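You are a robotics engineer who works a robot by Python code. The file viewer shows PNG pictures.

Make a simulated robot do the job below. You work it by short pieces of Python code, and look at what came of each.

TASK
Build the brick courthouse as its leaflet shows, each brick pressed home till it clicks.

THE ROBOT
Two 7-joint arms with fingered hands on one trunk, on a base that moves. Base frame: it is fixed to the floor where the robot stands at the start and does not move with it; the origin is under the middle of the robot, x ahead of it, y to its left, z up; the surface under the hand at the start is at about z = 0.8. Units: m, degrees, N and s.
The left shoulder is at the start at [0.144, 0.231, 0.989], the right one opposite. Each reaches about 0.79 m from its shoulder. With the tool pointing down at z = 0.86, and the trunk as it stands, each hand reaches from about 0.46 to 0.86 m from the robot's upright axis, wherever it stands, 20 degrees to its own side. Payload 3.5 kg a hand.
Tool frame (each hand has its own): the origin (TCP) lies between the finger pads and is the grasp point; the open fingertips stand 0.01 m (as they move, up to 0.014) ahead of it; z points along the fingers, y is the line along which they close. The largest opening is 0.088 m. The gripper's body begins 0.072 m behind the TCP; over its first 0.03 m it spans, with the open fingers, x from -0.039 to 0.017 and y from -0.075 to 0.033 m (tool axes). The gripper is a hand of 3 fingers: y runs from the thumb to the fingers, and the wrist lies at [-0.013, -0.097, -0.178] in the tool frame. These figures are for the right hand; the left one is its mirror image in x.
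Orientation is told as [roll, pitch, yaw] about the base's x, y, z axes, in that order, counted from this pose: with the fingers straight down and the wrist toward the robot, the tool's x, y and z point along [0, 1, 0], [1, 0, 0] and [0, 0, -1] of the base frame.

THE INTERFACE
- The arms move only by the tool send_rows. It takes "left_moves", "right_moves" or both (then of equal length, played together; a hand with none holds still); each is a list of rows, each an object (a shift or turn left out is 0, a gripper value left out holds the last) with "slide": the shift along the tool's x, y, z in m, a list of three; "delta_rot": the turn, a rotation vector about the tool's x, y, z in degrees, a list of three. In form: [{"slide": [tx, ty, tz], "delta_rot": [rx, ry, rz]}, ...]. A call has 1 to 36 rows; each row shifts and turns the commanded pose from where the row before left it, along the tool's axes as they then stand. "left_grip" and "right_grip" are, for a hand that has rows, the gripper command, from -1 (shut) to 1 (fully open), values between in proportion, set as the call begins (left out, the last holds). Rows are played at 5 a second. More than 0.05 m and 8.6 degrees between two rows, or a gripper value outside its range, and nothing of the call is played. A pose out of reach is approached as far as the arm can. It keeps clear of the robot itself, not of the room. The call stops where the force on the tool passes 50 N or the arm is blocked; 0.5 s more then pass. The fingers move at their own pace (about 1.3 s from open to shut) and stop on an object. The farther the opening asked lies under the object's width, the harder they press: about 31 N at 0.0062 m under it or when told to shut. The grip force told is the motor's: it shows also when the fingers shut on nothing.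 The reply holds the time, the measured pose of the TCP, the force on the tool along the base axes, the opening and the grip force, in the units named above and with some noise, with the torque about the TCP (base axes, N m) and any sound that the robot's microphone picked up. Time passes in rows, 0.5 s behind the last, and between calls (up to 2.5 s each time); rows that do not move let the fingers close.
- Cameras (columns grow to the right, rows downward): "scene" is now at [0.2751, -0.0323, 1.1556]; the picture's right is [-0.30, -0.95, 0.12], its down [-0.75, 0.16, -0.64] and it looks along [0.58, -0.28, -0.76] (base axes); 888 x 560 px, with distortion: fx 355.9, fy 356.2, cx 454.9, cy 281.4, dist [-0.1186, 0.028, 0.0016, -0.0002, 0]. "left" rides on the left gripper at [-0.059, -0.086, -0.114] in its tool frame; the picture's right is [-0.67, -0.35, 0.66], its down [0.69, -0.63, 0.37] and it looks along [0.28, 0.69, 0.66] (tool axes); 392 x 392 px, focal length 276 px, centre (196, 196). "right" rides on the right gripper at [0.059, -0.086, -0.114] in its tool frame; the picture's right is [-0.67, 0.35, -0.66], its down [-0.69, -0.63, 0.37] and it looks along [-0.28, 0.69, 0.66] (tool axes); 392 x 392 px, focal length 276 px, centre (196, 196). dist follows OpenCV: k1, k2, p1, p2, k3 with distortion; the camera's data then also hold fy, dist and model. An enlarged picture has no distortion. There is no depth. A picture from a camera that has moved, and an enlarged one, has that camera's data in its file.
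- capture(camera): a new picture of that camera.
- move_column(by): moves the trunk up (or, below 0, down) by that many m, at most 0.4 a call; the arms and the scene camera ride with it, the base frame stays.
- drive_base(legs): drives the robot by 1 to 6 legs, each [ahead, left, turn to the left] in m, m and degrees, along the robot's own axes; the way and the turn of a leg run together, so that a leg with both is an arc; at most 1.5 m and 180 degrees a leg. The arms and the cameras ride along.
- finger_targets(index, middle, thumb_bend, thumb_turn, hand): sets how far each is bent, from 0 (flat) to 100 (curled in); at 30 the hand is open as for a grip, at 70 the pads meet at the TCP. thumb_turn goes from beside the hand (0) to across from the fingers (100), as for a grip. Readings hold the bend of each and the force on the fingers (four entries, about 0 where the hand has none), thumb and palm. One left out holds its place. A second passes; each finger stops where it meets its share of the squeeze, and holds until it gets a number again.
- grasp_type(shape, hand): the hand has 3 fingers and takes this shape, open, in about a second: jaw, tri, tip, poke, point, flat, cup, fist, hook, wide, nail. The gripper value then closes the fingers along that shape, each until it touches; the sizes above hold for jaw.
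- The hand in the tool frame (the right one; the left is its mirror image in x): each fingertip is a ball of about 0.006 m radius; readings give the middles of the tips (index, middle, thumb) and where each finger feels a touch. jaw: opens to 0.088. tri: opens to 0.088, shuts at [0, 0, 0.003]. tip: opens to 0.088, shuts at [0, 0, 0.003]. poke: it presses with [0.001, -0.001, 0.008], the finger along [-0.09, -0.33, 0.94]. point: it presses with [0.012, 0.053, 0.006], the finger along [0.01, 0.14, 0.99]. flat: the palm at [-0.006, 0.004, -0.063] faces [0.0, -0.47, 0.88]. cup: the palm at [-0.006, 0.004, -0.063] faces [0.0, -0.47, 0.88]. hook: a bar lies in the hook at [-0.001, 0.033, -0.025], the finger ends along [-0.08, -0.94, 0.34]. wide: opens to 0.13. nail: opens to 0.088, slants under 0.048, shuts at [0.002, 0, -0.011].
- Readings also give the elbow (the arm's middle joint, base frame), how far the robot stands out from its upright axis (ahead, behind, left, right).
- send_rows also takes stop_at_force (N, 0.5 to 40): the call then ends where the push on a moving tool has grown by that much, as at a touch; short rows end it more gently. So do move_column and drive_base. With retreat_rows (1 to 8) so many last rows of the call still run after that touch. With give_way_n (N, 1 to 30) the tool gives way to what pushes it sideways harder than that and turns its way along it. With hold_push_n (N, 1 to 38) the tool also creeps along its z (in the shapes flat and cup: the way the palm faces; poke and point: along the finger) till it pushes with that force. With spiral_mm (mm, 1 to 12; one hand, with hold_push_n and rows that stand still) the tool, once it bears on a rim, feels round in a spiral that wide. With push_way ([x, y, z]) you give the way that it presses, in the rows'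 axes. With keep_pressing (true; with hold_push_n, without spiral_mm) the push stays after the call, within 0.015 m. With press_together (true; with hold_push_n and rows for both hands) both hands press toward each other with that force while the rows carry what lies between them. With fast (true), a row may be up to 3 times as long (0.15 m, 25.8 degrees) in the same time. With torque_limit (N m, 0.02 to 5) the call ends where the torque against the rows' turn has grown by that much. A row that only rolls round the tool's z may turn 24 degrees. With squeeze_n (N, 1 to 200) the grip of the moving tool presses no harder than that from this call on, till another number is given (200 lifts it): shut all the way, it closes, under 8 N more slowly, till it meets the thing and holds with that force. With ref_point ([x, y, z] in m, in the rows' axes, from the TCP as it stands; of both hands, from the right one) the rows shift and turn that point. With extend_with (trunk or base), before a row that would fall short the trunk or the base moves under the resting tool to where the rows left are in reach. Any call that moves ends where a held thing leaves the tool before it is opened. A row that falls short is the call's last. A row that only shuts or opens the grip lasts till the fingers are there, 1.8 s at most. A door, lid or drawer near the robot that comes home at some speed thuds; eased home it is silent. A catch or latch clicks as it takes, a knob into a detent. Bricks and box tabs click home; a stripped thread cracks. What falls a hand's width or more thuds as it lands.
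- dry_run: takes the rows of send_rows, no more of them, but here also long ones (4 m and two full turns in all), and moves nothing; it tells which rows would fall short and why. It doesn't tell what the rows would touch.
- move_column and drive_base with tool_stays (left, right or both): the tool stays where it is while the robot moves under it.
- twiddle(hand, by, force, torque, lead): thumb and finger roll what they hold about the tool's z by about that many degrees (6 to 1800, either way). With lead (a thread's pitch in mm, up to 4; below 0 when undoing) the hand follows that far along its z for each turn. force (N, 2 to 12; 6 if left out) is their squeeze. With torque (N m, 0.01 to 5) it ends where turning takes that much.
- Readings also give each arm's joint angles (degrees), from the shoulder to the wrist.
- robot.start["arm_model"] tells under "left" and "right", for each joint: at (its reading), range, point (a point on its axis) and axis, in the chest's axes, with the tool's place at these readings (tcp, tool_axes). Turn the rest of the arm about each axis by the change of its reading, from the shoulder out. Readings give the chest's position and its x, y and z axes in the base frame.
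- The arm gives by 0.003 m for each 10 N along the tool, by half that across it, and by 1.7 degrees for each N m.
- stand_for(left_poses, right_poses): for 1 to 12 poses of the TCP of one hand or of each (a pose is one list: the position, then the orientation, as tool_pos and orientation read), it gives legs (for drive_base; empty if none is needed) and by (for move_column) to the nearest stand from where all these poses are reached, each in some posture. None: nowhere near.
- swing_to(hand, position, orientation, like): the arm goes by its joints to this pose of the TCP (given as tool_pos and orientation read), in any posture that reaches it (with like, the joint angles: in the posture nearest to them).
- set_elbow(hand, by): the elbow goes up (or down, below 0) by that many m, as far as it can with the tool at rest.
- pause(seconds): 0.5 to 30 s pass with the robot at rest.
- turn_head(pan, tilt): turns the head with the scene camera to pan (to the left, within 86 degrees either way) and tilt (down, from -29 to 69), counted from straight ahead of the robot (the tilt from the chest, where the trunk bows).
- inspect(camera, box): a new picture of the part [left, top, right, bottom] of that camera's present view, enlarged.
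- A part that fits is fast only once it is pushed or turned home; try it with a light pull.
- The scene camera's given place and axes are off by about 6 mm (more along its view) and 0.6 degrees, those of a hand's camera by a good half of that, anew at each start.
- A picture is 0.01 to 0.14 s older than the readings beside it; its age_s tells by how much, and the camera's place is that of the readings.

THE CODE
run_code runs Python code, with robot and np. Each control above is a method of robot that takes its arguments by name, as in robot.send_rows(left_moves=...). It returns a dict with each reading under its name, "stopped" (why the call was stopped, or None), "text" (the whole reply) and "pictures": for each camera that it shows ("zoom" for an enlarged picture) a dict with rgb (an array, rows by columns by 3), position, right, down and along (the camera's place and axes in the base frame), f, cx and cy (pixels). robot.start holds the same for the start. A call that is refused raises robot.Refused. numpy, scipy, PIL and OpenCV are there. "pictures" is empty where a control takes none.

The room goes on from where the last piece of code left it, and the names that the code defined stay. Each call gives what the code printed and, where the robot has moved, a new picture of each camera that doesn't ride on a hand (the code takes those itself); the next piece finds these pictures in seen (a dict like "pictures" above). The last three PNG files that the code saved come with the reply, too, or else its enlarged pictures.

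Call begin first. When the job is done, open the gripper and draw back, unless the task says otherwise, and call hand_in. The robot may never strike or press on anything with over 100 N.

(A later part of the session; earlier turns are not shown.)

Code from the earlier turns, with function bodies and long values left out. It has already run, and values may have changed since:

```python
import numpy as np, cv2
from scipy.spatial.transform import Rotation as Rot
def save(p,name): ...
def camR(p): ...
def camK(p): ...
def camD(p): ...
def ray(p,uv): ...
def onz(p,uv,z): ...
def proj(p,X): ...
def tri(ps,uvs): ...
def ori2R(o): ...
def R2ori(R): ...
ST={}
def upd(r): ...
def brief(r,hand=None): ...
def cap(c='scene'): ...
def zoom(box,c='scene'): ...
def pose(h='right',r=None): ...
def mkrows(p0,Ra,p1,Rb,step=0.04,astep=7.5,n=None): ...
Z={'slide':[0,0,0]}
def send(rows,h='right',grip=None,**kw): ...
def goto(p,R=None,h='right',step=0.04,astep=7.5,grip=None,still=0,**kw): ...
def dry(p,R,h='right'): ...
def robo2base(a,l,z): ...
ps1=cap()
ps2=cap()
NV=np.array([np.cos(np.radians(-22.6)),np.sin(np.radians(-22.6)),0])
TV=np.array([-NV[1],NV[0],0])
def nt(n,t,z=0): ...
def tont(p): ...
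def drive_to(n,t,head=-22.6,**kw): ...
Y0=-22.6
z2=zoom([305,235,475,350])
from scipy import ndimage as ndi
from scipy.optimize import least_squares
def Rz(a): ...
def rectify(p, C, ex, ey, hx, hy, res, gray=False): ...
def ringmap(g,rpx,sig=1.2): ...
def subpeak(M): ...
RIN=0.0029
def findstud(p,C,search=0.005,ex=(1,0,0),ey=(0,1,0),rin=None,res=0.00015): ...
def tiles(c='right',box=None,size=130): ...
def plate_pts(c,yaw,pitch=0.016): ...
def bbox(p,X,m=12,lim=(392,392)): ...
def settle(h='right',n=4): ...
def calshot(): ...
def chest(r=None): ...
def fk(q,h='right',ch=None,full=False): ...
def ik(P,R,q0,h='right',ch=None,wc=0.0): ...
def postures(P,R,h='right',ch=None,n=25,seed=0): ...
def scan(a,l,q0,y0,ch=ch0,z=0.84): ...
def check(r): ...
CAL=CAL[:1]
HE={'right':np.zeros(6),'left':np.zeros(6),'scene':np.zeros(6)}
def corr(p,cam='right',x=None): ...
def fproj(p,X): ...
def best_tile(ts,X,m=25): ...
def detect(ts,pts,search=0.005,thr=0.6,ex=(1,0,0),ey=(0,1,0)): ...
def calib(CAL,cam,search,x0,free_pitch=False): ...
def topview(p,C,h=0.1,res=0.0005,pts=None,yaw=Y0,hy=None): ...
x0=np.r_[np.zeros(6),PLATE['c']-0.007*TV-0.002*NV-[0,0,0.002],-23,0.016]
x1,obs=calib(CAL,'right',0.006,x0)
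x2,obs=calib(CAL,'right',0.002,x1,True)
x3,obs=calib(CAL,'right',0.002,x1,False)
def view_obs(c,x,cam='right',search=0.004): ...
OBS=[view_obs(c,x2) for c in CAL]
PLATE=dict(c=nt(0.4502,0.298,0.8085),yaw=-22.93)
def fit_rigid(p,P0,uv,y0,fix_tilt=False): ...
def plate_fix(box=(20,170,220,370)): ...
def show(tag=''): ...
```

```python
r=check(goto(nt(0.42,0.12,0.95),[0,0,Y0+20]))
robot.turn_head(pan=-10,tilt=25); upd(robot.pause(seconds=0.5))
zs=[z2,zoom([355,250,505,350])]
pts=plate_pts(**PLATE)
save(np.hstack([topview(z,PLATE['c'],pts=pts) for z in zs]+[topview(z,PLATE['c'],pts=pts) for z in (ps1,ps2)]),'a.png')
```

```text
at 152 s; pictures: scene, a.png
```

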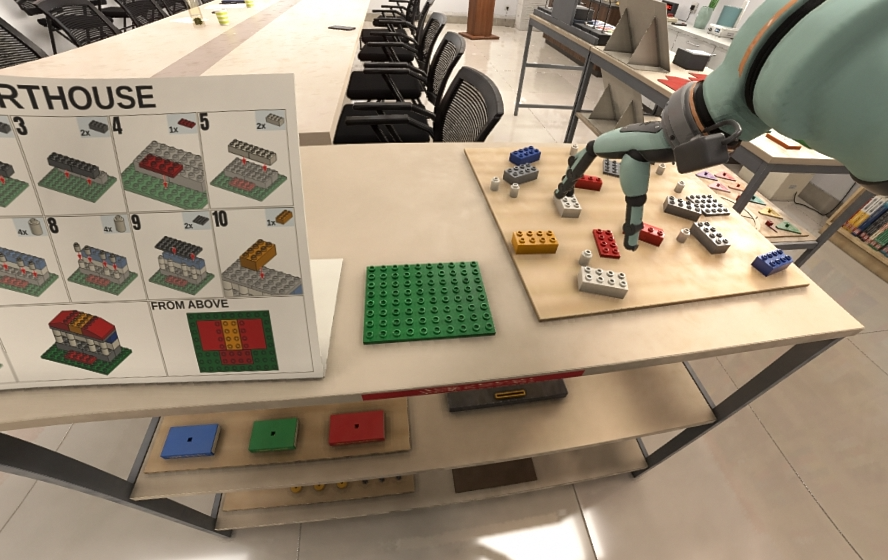

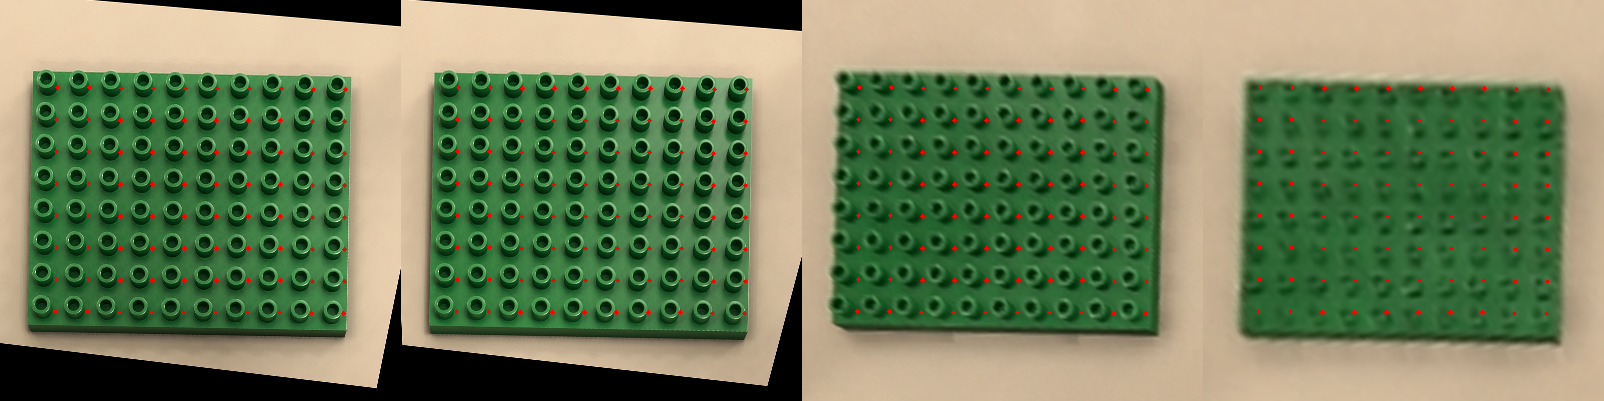

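```python
ob=[]
for z in zs:
    d=detect([z],plate_pts(PLATE['c']+0.005*TV+0.0025*NV,-24),0.004); ob.append(([a for a,_,_ in d],fproj(z,[Y for _,Y,_ in d])))
def res(x): return np.concatenate([((fproj(corr(z,'scene',x),pts[k])-uv)*450).ravel() for z,(k,uv) in zip(zs,ob)]+[x[:3]/0.01*0.3,x[3:]/0.006*0.3])
s=least_squares(res,np.zeros(6),loss='soft_l1',f_scale=0.3,x_scale=0.01);HE['scene']=s.x;print(np.degrees(s.x[:3]),s.x[3:]*1000,np.median(np.abs(s.fun)))
C=nt(0.62,-0.12,0.826)
im=topview(corr(ps1,'scene'),C,0.32,0.0006,hy=0.28)
im2=topview(corr(ps2,'scene'),C,0.32,0.0006,hy=0.28)
for I in (im,im2):
  for n_ in np.arange(0.4,0.9,0.1):
    y=int((0.28-(n_-0.62))/0.0006);cv2.line(I,(0,y),(2000,y),(0,0,255),1);cv2.putText(I,'%.1f'%n_,(2,y-2),0,0.5,(0,0,255))
  for t_ in np.arange(-0.4,0.2,0.1):
    x=int((0.32-(t_+0.12))/0.0006);cv2.line(I,(x,0),(x,2000),(0,0,255),1);cv2.putText(I,'%.1f'%t_,(x+2,12),0,0.5,(0,0,255))
save(im,'a.png');save(im2,'b.png')
```

```text
[-0.0226  0.7329  0.466 ] [10.6062  1.7237  4.1309] 0.07491670459996982
at 152 s; pictures: a.png, b.png
```

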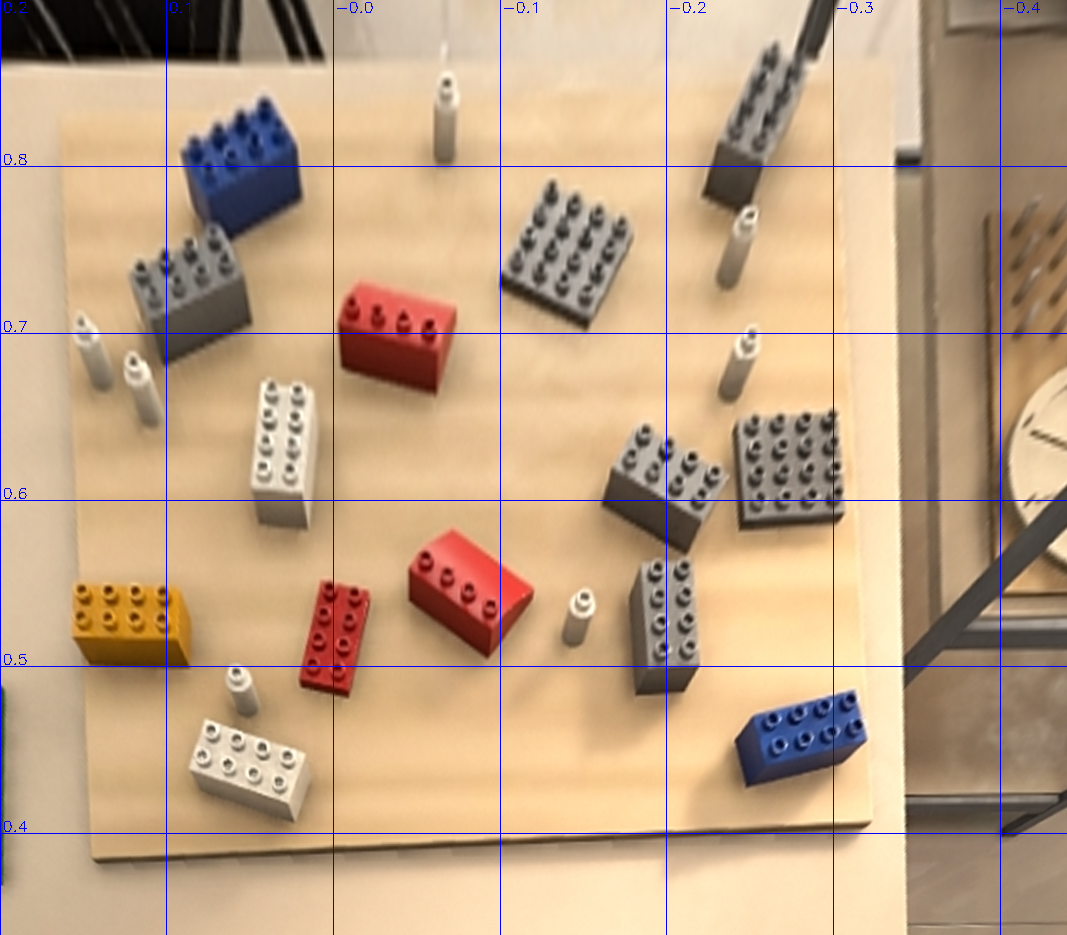

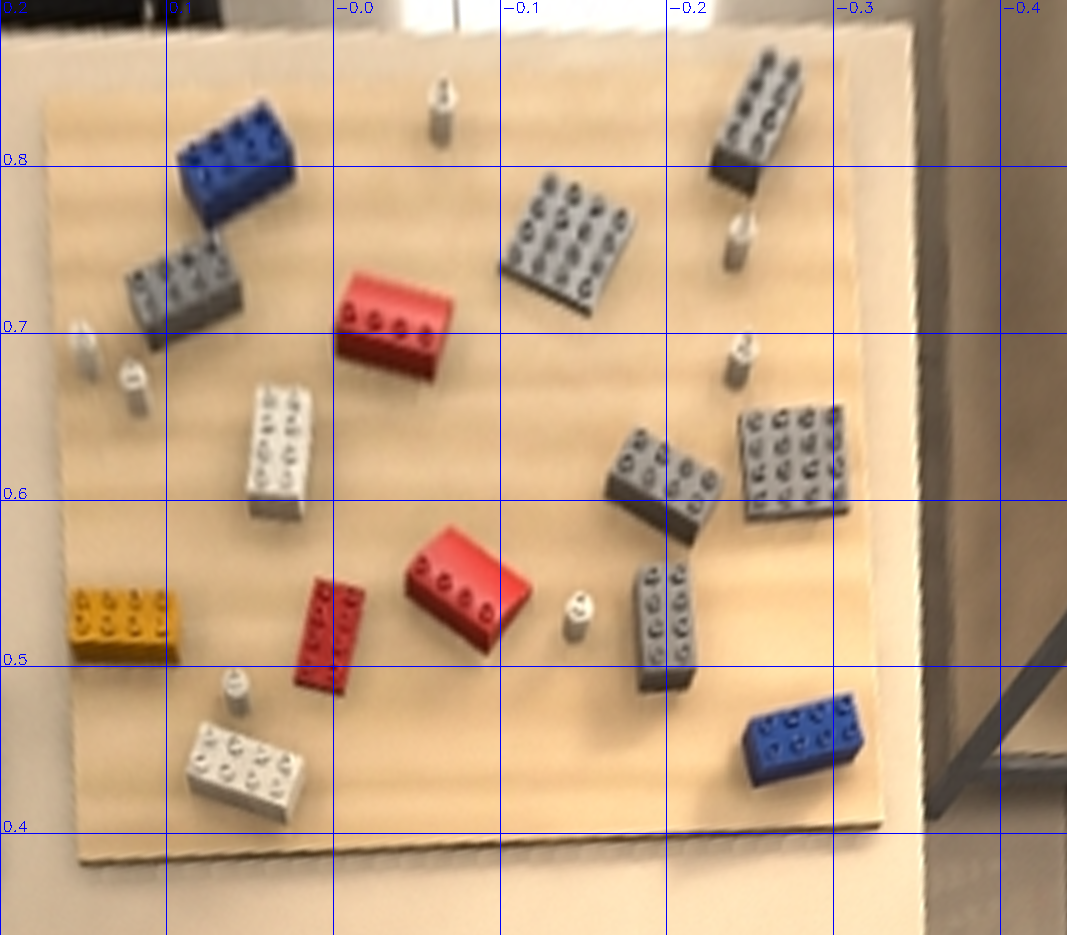

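```python
lib7 = r'''
PIT=0.016
def grid(nl,nw): return np.array([[(a-(nl-1)/2)*PIT,(b-(nw-1)/2)*PIT,0] for a in range(nl) for b in range(nw)])
PAT={'b':grid(4,2),'p':grid(4,4),'r':grid(1,1),'s':grid(4,1)}
def zoom_at(X,cam='right',m=0.012,minsize=70):
    p=corr(camnow(cam),cam); uv=proj(p,X).reshape(-1,2)
    d=np.linalg.norm(np.mean(np.reshape(X,(-1,3)),0)-p['position']); mm=m/d*p['f']
    lo=uv.min(0)-mm;hi=uv.max(0)+mm;lo=np.maximum(lo,0);hi=np.minimum(hi,392);s=min(392,max(minsize,(hi-lo).max()));c=np.clip((lo+hi)/2,s/2,392-s/2)
    return corr(zoom([c[0]-s/2,c[1]-s/2,c[0]+s/2,c[1]+s/2],cam),cam)
CAMT={}
def camnow(cam='right'):
    P,R=pose(cam);o,Rc=CAMT[cam]
    A=Rc@R.T
    return dict(position=P+R@o,right=A[0],down=A[1],along=A[2],f=275.7,cx=196.,cy=196.)
def search(t,pat,C,yaw,rng=0.012,dyaw=8,Rb=None):
    res=0.0003;h=np.abs(pat).max()*1.5+rng+0.006
    Rb=Rz(yaw) if Rb is None else Rb
    g,ok=rectify(t,C,Rb[:,0],Rb[:,1],h,h,res,True)
    M=np.maximum(ringmap(g,RIN/res,0.9),0)**2*ndi.minimum_filter(ok,size=21);M=ndi.maximum_filter(M,3)*0.5+M*0.5
    n=g.shape[0]//2;k=int(rng/res);best=(-1,)
    for a in (np.arange(-dyaw,dyaw+0.1,1.0) if len(pat)>1 else [0]):
        S=0
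        for q in pat@Rz(a).T:
            i=n-int(round(q[1]/res));j=n+int(round(q[0]/res));S=S+M[i-k:i+k+1,j-k:j+k+1]
        i,j=np.unravel_index(np.argmax(S),S.shape)
        if S[i,j]>best[0]: best=(S[i,j],np.array(C)+Rb[:,0]*(j-k)*res-Rb[:,1]*(i-k)*res,Rb@Rz(a))
    return best
def refine(t,pat,C,Rb,free='z',search_=0.0015,thr=0.55,prior=None):
    # free: 'xy' (z and tilt fixed), 'z' (tilt fixed), 'all'
    for it in range(2):
        d=detect([t],pat@Rb.T+C,search_,thr,Rb[:,0],Rb[:,1])
        if not d: return None
        k=[a for a,_,_ in d];uv=fproj(t,[Y for _,Y,_ in d])
        w={'xy':[0,0,1e4,1e4,1e4,1e-3],'z':[0,0,0.01,1e4,1e4,1e-3],'all':[0,0,0.01,0.01,0.01,1e-3]}[free] if prior is None else prior
        def mk(y): return C+y[:3]/1000,Rot.from_rotvec(np.radians(y[3:])).as_matrix()@Rb
        def res(y):
            c,R=mk(y);P=pat[k]@R.T+c
            return np.r_[((fproj(t,P)-uv)*((P-t['position'])@t['along'])[:,None]*1000).ravel(),y*np.minimum(w,30)]
        s=least_squares(res,np.zeros(6),loss='soft_l1',f_scale=0.06);C,Rb=mk(s.x)
    e=np.abs(s.fun[:-6])
    return dict(C=C,R=Rb,k=k,err=float(np.median(e)),emax=float(e.max()),yaw=float(np.degrees(np.arctan2(Rb[1,0],Rb[0,0]))),tilt=np.degrees(Rb[:2,2]))
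def draw(t,items,scale=2):
    im=cv2.resize(t['rgb'],None,fx=scale,fy=scale,interpolation=cv2.INTER_CUBIC)
    th=np.linspace(0,2*np.pi,24)
    for pat,C,R,col in items:
        for q in pat:
            P=(q+np.c_[np.cos(th),np.sin(th),0*th]*RIN)@R.T+C
            if ((P-t['position'])@t['along']).min()>0.01: cv2.polylines(im,[np.round(proj(t,P)*scale*4-2).astype(np.int32)],True,col,1,cv2.LINE_AA,2)
    return im
def mm(C): return (np.r_[tont(C),C[2]]*1000).round(1)
def locate(kind,C,yaw,free='z',rng=0.012,dyaw=8,name='a.png'):
    pat=PAT[kind];t=zoom_at(pat@Rz(yaw).T+C,m=0.02)
    s,C1,R1=search(t,pat,C,yaw,rng,dyaw)
    f=refine(t,pat,C1,R1,free)
    if f is None: save(draw(t,[(pat,C1,R1,(255,0,0))]),name); raise RuntimeError('not found')
    print('part',mm(f['C']),'yaw',round(f['yaw']-Y0,2),'n',len(f['k']),'err',round(f['err'],3),round(f['emax'],2),'score',round(s,2))
    save(draw(t,[(pat,f['C'],f['R'],(255,0,0))]),name); f['t']=t
    return f
def gv(op): return float(np.clip(op/0.044-1,-1,1))
'''
exec(lib7); open('lib7.py','w').write(lib7)
upd(robot.pause(seconds=0.5))
for h in ('right','left'):
    p=cap(h);P,R=pose(h);CAMT[h]=(R.T@(p['position']-P),camR(p)@R)
def px2nt(x,y): return 0.9-y*0.0006,0.2-x*0.0006
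def fromb(x,y,z):
    X=nt(*px2nt(x,y),0.826);o=corr(ps2,'scene')['position'];return o+(X-o)*(z-o[2])/(0.826-o[2])
PARTS={}
for nm,k,x,y,a,z in [('G1','b',185,277,-65,.826),('G2','b',665,473,60,.826),('G3','b',667,614,2,.826),('G4','b',762,100,-28,.826),('W1','b',245,760,70,.826),('W2','b',279,435,-5,.826),('B1','b',236,145,-62,.826),('B2','b',809,728,-76,.826),('Y','b',122,613,90,.826),('RP','b',331,634,-12,.8135),('S1','s',454,590,54,.826),('S2','s',388,325,76,.826),('P1','p',567,238,-24,.8135),('P2','p',795,460,2,.8135),
   ('R1','r',82,327,0,.826),('R2','r',132,372,0,.826),('R3','r',442,90,0,.826),('R4','r',743,225,0,.826),('R5','r',743,345,0,.826),('R6','r',580,603,0,.826),('R7','r',235,682,0,.826)]:
    PARTS[nm]=dict(kind=k,C=fromb(x,y,z),yaw=a+Y0); print(nm,mm(PARTS[nm]['C']),a)
print(tri([corr(ps2,'scene'),corr(zs[1],'scene')|{}][:1]+[corr(seen['scene'],'scene')],[(286,234),(294,73)]))
hd=ST['robot x, y, heading'][2]
r=check(goto(robo2base(0.32,0.40,1.22),[0,0,hd+15],'left'))
r=drive_to(-0.08,-0.12)
g=PARTS['G3']
r=check(goto(g['C']+[0,0,0.04],[0,0,g['yaw']+90],grip=gv(0.055))); settle(); brief(r,'right'); print(r['right_joint angles'])
f=locate('b',g['C'],g['yaw'])
```

```text
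G1 [733.8  89.  826. ] -65
G2 [ 616.2 -199.   826. ] 60
G3 [ 531.6 -200.2  826. ] 2
G4 [ 840.  -257.2  826. ] -28
W1 [444.  53. 826.] 70
W2 [639.   32.6 826. ] -5
B1 [813.   58.4 826. ] -62
B2 [ 463.2 -285.4  826. ] -76
Y [532.2 126.8 826. ] 90
RP [529.1   2.  813.5] -12
S1 [546.  -72.4 826. ] 54
S2 [705.  -32.8 826. ] 76
P1 [ 771.  -142.2  813.5] -24
P2 [ 635.4 -281.5  813.5] 2
R1 [703.8 150.8 826. ] 0
R2 [676.8 120.8 826. ] 0
R3 [846.  -65.2 826. ] 0
R4 [ 765.  -245.8  826. ] 0
R5 [ 693.  -245.8  826. ] 0
R6 [ 538.2 -148.   826. ] 0
R7 [490.8  59.  826. ] 0
(array([0.6108, 0.193 , 1.0662]), [array([0.5, 0.4]), array([-1.2, -1. ])])
t=153.5 stop=None
 left: pos=[0.4468, 0.6189, 1.1259] ori=[0.2, -0.1, -7.0] F=[-1.1, 0.3, 0.0] M=[0.01, 0.02, -0.03] open=0.0877 gf=0.1
 right: pos=[0.4369, -0.0507, 0.9485] ori=[0.0, 0.3, -2.5] F=[-0.5, 1.2, -0.1] M=[0.0, 0.02, 0.03] open=0.0834 gf=0.0
  >left hand out of reach, approached as far as the arm can: row 4 (row 4: joint 2, 5 at its end (1 is at the shoulder); short by 0.028 m and 0.0 degrees)
  >left joints allow a turn about the tool's z of: [0.0, -20.0]
Traceback (most recent call last):
  File "code41", line 75, in <module>
    r=check(goto(robo2base(0.32,0.40,1.22),[0,0,hd+15],'left'))
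  File "code31", line 5, in check
    brief(r); raise RuntimeError('move fell short / stopped')
              ^^^^^^^^^^^^^^^^^^^^^^^^^^^^^^^^^^^^^^^^^^^^^^^
RuntimeError: move fell short / stopped
at 153 s; pictures: scene
```

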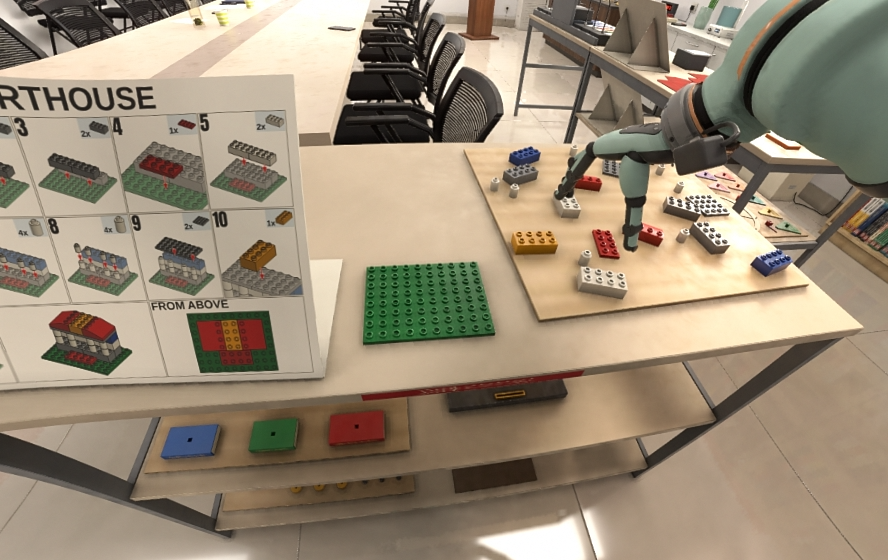

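```python
r=drive_to(-0.08,-0.12)
g=PARTS['G3']
r=check(goto(g['C']+[0,0,0.04],[0,0,g['yaw']],grip=gv(0.08))); settle(); brief(r,'right'); print(r['right_joint angles'])
f=locate('b',g['C'],g['yaw'])
```

```text
base n,t [-0.0781 -0.1272] -22.3 None
t=158.8 stop=None
 right: pos=[0.4133, -0.3887, 0.8671] ori=[0.1, -0.1, -20.8] F=[-0.3, 0.3, 1.1] M=[0.0, -0.02, -0.01] open=0.0811 gf=0.0
  >right joints allow a turn about the tool's z of: [90.0, -130.0]
[103.7, 53.0, -61.8, 106.5, 93.6, -107.4, 107.2]
part [ 532.1 -204.   828.6] yaw 3.98 n 7 err 0.027 0.06 score 5.39
at 159 s; pictures: scene, a.png
```

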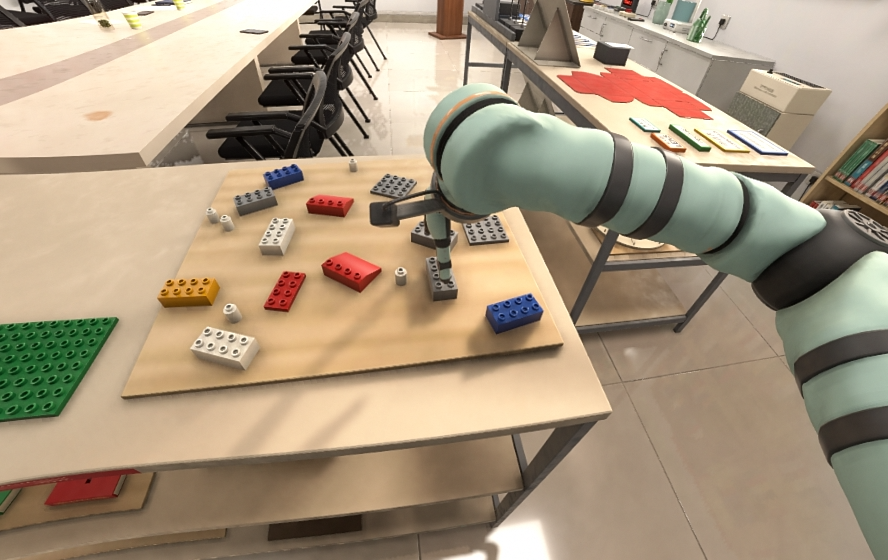

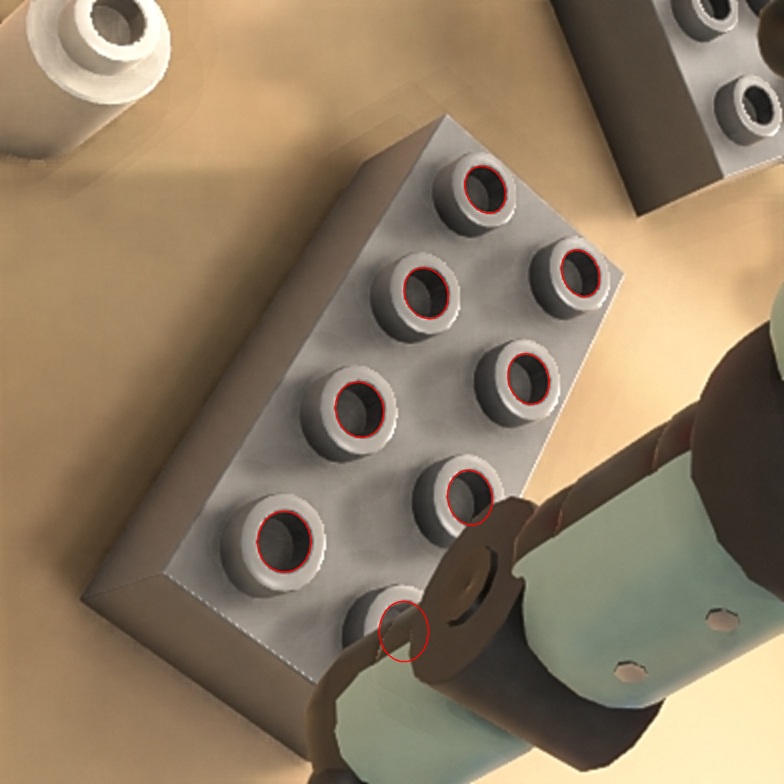

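```python
t=f['t'];C,R=f['C'],f['R']
uv=np.array([(165,574),(447,115),(624,274),(81,598),(365,162)])/2
def res(y):
    L,W,hs,H=y
    P=np.array([[-L/2,W/2,-hs],[L/2,W/2,-hs],[L/2,-W/2,-hs],[-L/2,W/2,-hs-H],[L/2,W/2,-hs-H]])/1000@R.T+C
    return (proj(t,P)-uv).ravel()
s=least_squares(res,[64,32,4.5,19.2]);print(s.x,s.fun.round(1))
def drawtips(t,im,scale=2):
    P,R=pose()
    for q in ST['right_fingertips']:
        X=P+R@np.array(q);u=proj(t,X)*scale;d=np.linalg.norm(X-t['position']);cz=(X-t['position'])@t['along']
        a=(X-t['position'])/d;e1=np.cross(a,[0,0,1]);e1/=np.linalg.norm(e1);e2=np.cross(a,e1);th=np.linspace(0,6.29,30)
        cv2.polylines(im,[np.round(proj(t,X+0.006*(np.cos(th)[:,None]*e1+np.sin(th)[:,None]*e2))*scale).astype(np.int32)],True,(0,255,255),1,cv2.LINE_AA)
    return im
P,R=pose()
ims=[]
for q in ST['right_fingertips'][::2]:
    t=zoom_at(P+R@np.array(q),m=0.02);ims.append(drawtips(t,draw(t,[])))
save(np.hstack(ims),'a.png');print(ST['right_fingertips'])
```

```text
[63.3108 31.2068  4.2111 19.0329] [-0.9 -0.7 -0.2  0.1  0.7 -0.3  0.7  0.8  0.1  0.9]
[[0.0072, 0.0458, 0.0047], [-0.0076, 0.0467, 0.0028], [-0.0004, -0.0458, 0.0026]]
at 159 s; pictures: a.png
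```

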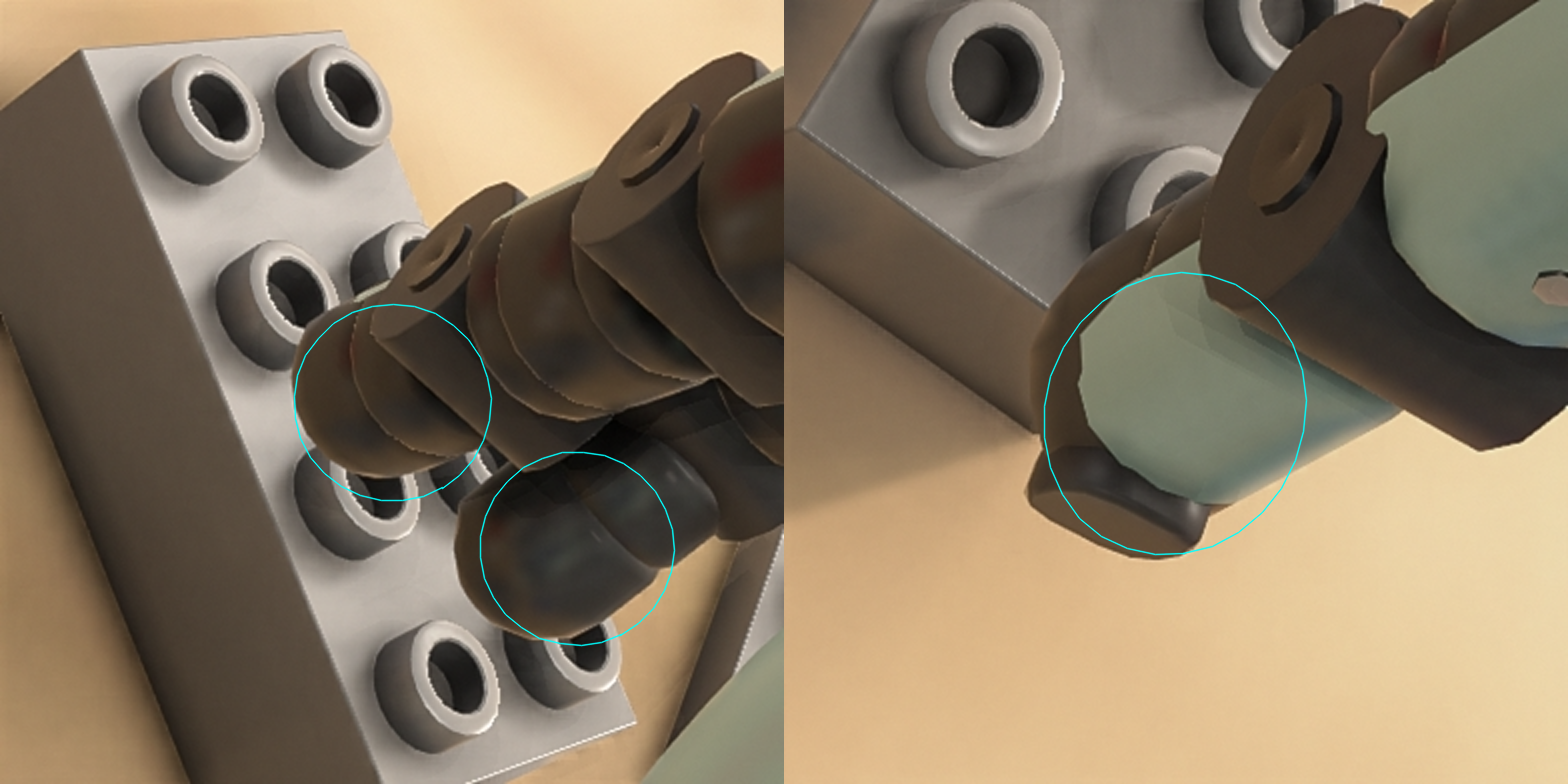

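```python
lib8 = r'''
def toolof(t,cam='right'):
    # tool pose from a corrected picture
    x=HE[cam];Rg=Rot.from_rotvec(x[:3]).as_matrix().T@camR(t);pg=t['position']-Rg.T@x[3:6]
    o,Rc=CAMT[cam];R=Rg.T@Rc;return pg-R@o,R
HELD={}
def inhand(kind=None,name='a.png',rng=0.004,free='all',dyaw=6):
    kind=kind or HELD['kind'];pat=PAT[kind];P,R=pose()
    t=zoom_at(pat@(R@HELD['R']).T+P+R@HELD['c'],m=0.012);P,R=toolof(t)
    s,C1,R1=search(t,pat,P+R@HELD['c'],0,rng,dyaw,Rb=R@HELD['R'])
    f=refine(t,pat,C1,R1,free)
    if name: save(draw(t,[(pat,f['C'],f['R'],(255,0,0))]),name)
    HELD.update(kind=kind,c=R.T@(f['C']-P),R=R.T@f['R'])
    print('in hand c',(HELD['c']*1000).round(2),'tilt',f['tilt'].round(2),'yaw',round(f['yaw']-Y0,2),'n',len(f['k']),'err',round(f['err'],3),round(f['emax'],2))
    return f
def fing(): print('   tips',(np.array(ST['right_fingertips'])*1000).round(1).tolist(),'forces',ST['right_finger forces'],'open',ST['right_opening'],'gf',ST['right_grip_force'])
def grasp(f,kind,gyaw,dz=-0.008,off=(0,0),squeeze=200,lift=0.03):
    C=f['C'];Rt=ori2R([0,0,gyaw]);G=C+f['R']@np.array([off[0],off[1],0])+[0,0,dz]
    check(goto(G+[0,0,0.022],Rt))
    r=check(goto(G,Rt,step=0.006,stop_at_force=5)); P,_=pose(); print('at',mm(P),'want',mm(G))
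    r=send([Z],grip=-1,squeeze_n=squeeze); r=upd(robot.pause(seconds=0.5)); brief(r,'right'); fing()
    P,R=pose();HELD.update(kind=kind,c=R.T@(C-P),R=R.T@f['R'])
    r=check(goto(P+[0,0,lift],step=0.01)); fing()
'''
exec(lib8); open('lib8.py','w').write(lib8)
grasp(f,'b',f['yaw']); fh=inhand()
```

```text
at [ 532.5 -204.6  820.3] want [ 532.1 -204.   820.6]
t=163.3 stop=None
 right: pos=[0.4117, -0.3943, 0.8209] ori=[-0.2, -0.1, -18.5] F=[-0.2, -0.2, 1.4] M=[0.03, 0.02, 0.01] open=0.0565 gf=0.0
   tips [[6.7, 30.5, 4.8], [-7.3, 32.4, 3.6], [0.2, -39.6, 1.9]] forces [0.1, 0.1, 0.0, 0.0, 0.2, 0.0] open 0.0565 gf 0.0
   tips [[6.9, 25.7, 2.6], [-7.3, 30.4, 3.0], [-0.1, -37.0, 3.5]] forces [15.8, 14.3, 0.1, 0.0, 30.2, 0.0] open 0.0511 gf 30.5
Traceback (most recent call last):
  File "code44", line 27, in <module>
    grasp(f,'b',f['yaw']); fh=inhand()
                              ~~~~~~^^
TypeError: 'NoneType' object is not subscriptable
at 164 s; pictures: scene, 315_zoom.png
```

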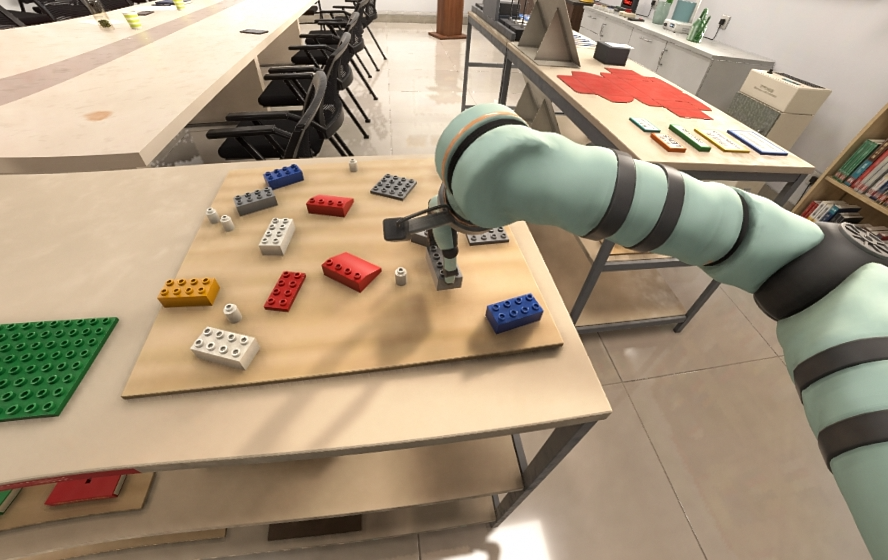

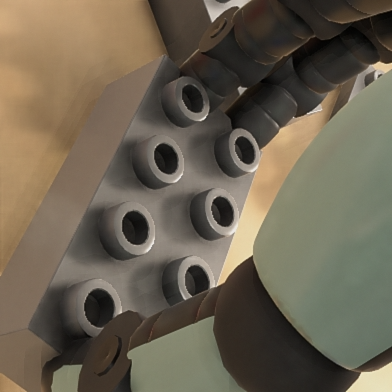

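```python
fing(); print(ST['text'])
save(zoom([380,190,500,310]),'b.png')
P,R=pose();t=zoom_at(P,m=0.06);save(drawtips(t,draw(t,[])),'a.png')
```

```text
tips [[6.9, 25.7, 2.6], [-7.3, 30.4, 3.0], [-0.1, -37.0, 3.5]] forces [15.8, 14.3, 0.1, 0.0, 30.2, 0.0] open 0.0511 gf 30.5
time: 164.4
left_tool_pos: [0.3181, 0.1535, 1.1265]
left_orientation: [0.2, -0.2, -7.3]
left_ft_force: [0.0, 0.1, 0.7]
left_moment: [-0.01, 0.01, 0.02]
left_opening: 0.0877
left_grip_force: 0.2
left_shape: jaw
left_bend: [30.0, 30.0, 30.0, 97.0]
left_finger forces: [0.1, 0.0, 0.1, 0.1, 0.0, 0.0]
left_fingertips: [[-0.005, 0.0493, 0.0028], [0.0088, 0.0497, 0.0031], [-0.0005, -0.05, 0.0013]]
left_joint angles: [93.4, 146.7, -23.0, 115.2, 164.3, -114.3, 70.2]
left_elbow: [0.0566, 0.3336, 1.1248]
right_tool_pos: [0.4121, -0.3943, 0.8521]
right_orientation: [-0.2, 0.0, -18.5]
right_ft_force: [-0.7, -0.4, 0.4]
right_moment: [0.04, -0.02, 0.01]
right_opening: 0.0511
right_grip_force: 30.5
right_shape: tri
right_bend: [51.0, 48.0, 45.0, 99.0]
right_finger forces: [15.8, 14.3, 0.1, 0.0, 30.2, 0.0]
right_fingertips: [[0.0069, 0.0257, 0.0026], [-0.0073, 0.0304, 0.003], [-0.0001, -0.037, 0.0035]]
right_touch: [[0.0082, 0.0275, 0.0026], [-0.0069, 0.0272, 0.0031], [0.0007, -0.0369, 0.0031]]
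right_joint angles: [101.0, 53.9, -61.2, 107.5, 91.0, -104.5, 103.5]
right_elbow: [0.1217, -0.5894, 0.9881]
right joints allow a turn about the tool's z of: [90.0, -130.0]
trunk travel left (down, up): [-0.076, 0.379]
robot x, y, heading: [-0.1209, -0.0872, -22.3]
stands out: [0.669, 0.263, 0.535, 0.429]
chest position: [-0.0444, -0.1188, 0.9791]
chest axes: [[0.8594, -0.3528, -0.3701], [0.3795, 0.9252, -0.0008], [0.3427, -0.1398, 0.929]]
head pan, tilt: [-10.0, 24.9]
at 164 s; pictures: b.png, a.png
```

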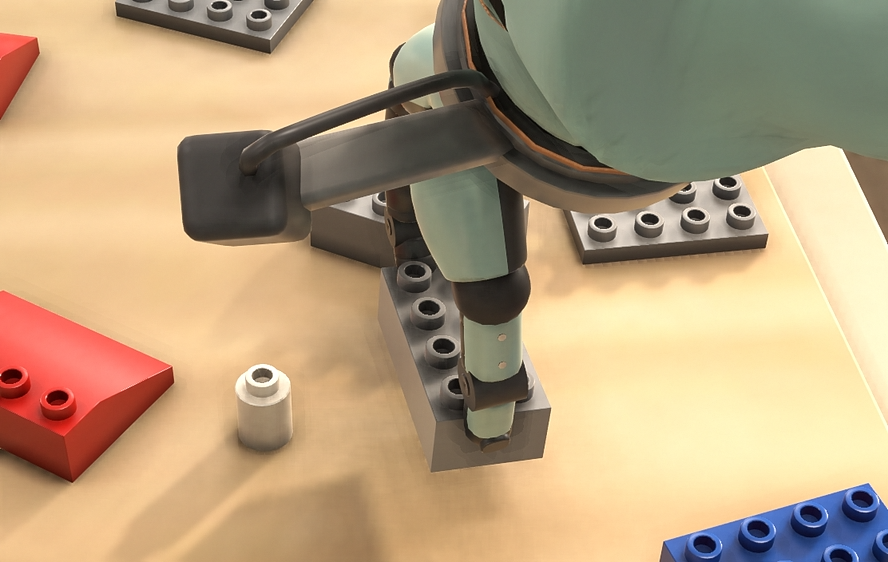

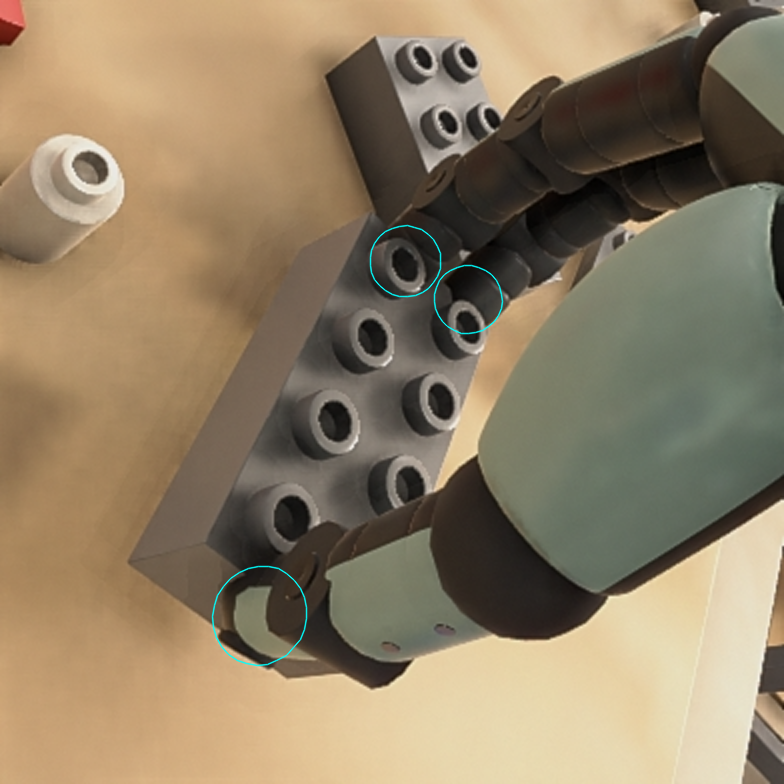

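```python
def pnp(t,pat,idx,uv,C,Rb):
    def res(y):
        R=Rot.from_rotvec(y[3:]).as_matrix()@Rb
        return (proj(t,pat[idx]@R.T+C+y[:3])-uv).ravel()
    s=least_squares(res,np.zeros(6),x_scale=[.001]*3+[.02]*3);return C+s.x[:3],Rot.from_rotvec(s.x[3:]).as_matrix()@Rb,s.fun
P,R=toolof(t)
C1,R1,e=pnp(t,PAT['b'],[7,5,3,1,6,4],np.array([(405,266),(371,339),(334,423),(289,517),(465,326),(436,402)])/2,P+R@HELD['c'],R@HELD['R']);print(e.round(1))
HELD.update(c=R.T@(C1-P),R=R.T@R1)
fh=inhand()
```

```text
[ 0.1  0.1  0.3  0.1 -0.4 -0.4  0.1  0.4 -0.1  0.4  0.1 -0.6]
in hand c [-0.98 -3.03 -0.41] tilt [ 0.36 -3.26] yaw 7.9 n 7 err 0.025 0.07
at 164 s; pictures: a.png
```

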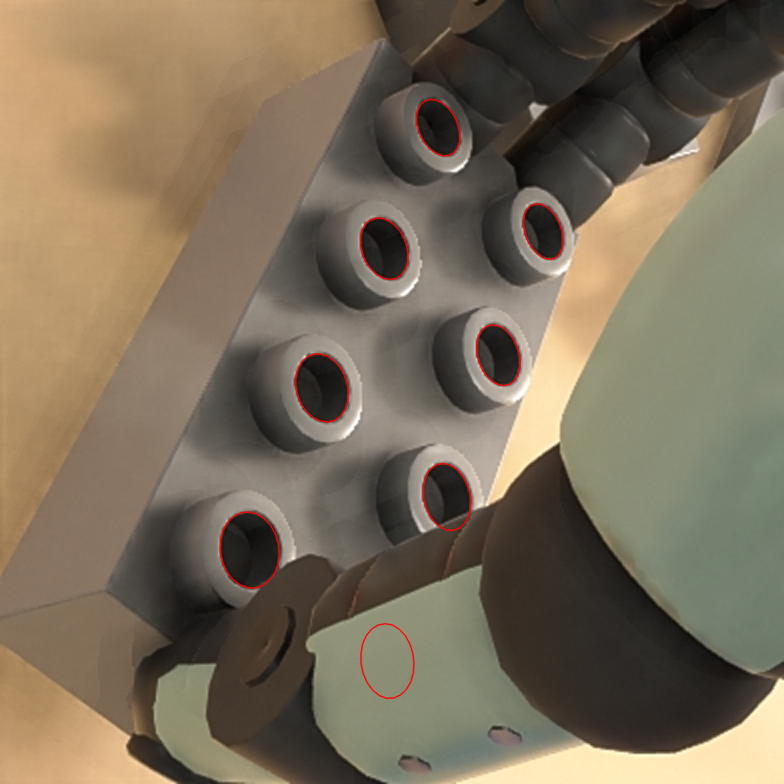

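```python
P,R=pose()
r=goto(P-[0,0,0.028],step=0.004,stop_at_force=3); brief(r,'right')
r=send([Z],grip=gv(0.08)); brief(r,'right'); fing()
P,R=pose(); check(goto(P+[0,0,0.03])); settle()
f=locate('b',f['C'],f['yaw'])
```

```text
t=166.3 stop=None
 right: pos=[0.413, -0.3954, 0.8248] ori=[0.3, -0.4, -18.5] F=[1.4, 0.2, 2.9] M=[-0.07, -0.14, 0.03] open=0.0418 gf=31.1
  >right joints allow a turn about the tool's z of: [90.0, -140.0]
t=167.6 stop=None
 right: pos=[0.4128, -0.3955, 0.8248] ori=[0.3, -0.4, -18.5] F=[0.4, 0.1, 0.4] M=[0.01, 0.03, -0.01] open=0.0801 gf=0.0
  >right joints allow a turn about the tool's z of: [90.0, -140.0]
   tips [[7.8, 46.2, 2.7], [-7.4, 46.5, 3.7], [-0.3, -47.5, 1.0]] forces [0.0, 0.1, 0.0, 0.0, 0.1, 0.0] open 0.0801 gf 0.0
part [ 534.5 -206.5  829.7] yaw 6.08 n 7 err 0.019 0.04 score 5.91
at 170 s; pictures: scene, a.png
```

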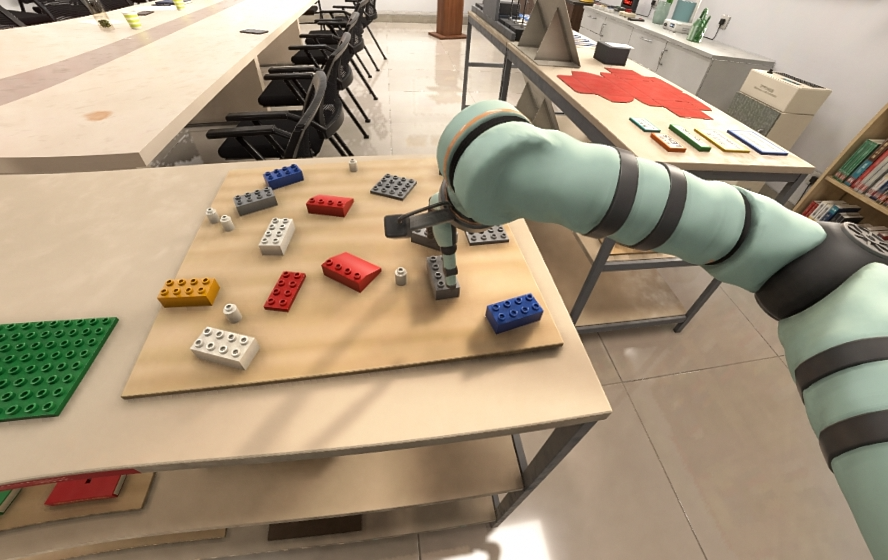

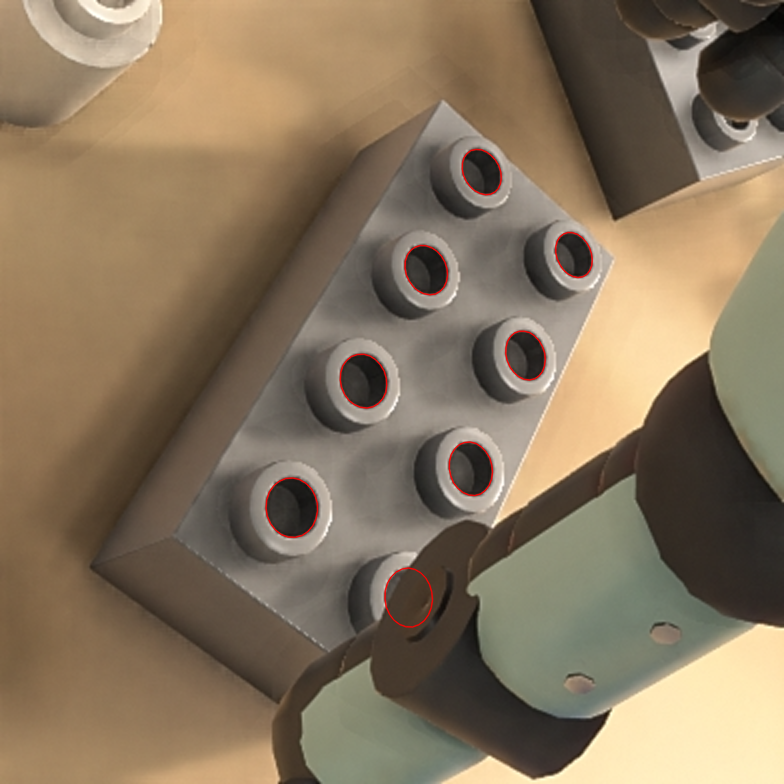

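```python
def fing(): print('   tips',(np.array(ST['right_fingertips'])*1000).round(1).tolist(),'forces',ST['right_finger forces'],'open',ST['right_opening'],'gf',ST['right_grip_force'],[l for l in ST['text'].split('\n') if l.startswith('right_touch')])
G=f['C']+[0,0,-0.0095];Rt=ori2R([0,0,f['yaw']])
check(goto(G+[0,0,0.022],Rt));check(goto(G,Rt,step=0.006,stop_at_force=5));print(mm(pose()[0]),mm(G))
ims=[]
for op in (0.070,0.064,0.060,0.056):
    r=send([Z],grip=gv(op));upd(robot.pause(seconds=1));print(op,ST['time'],ST['right_ft_force']);fing()
    P,R=pose();t=zoom_at(P,m=0.05);ims.append(drawtips(t,draw(t,[])))
save(np.vstack([np.hstack(ims[:2]),np.hstack(ims[2:])]),'a.png')
```

```text
[ 534.5 -206.5  821.4] [ 534.5 -206.5  820.2]
0.07 173.4 [-0.4, 0.4, 0.0]
   tips [[6.7, 40.6, 4.1], [-6.2, 41.0, 3.5], [-0.8, -40.5, 2.6]] forces [0.1, 0.0, 0.0, 0.0, 0.0, 0.0] open 0.0702 gf 0.1 []
0.064 175.3 [0.3, -0.4, 0.3]
   tips [[7.6, 36.8, 3.1], [-6.4, 36.8, 3.2], [-0.2, -37.2, 2.7]] forces [0.0, 0.1, 0.0, 0.0, 0.1, 0.0] open 0.0619 gf 0.9 []
0.06 177.2 [-0.6, 0.3, 0.8]
   tips [[7.3, 36.4, 2.9], [-7.3, 35.6, 2.7], [1.7, -37.2, 1.7]] forces [0.0, 0.0, 0.0, 0.0, 0.1, 0.0] open 0.0581 gf 0.3 []
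0.056 179.2 [1.4, 0.0, 4.5]
   tips [[8.7, 33.5, 3.6], [-6.9, 35.3, 2.8], [0.1, -35.5, 2.2]] forces [0.1, 0.1, 0.1, 0.0, 0.1, 0.0] open 0.0547 gf 0.7 []
at 179 s; pictures: scene, a.png
```

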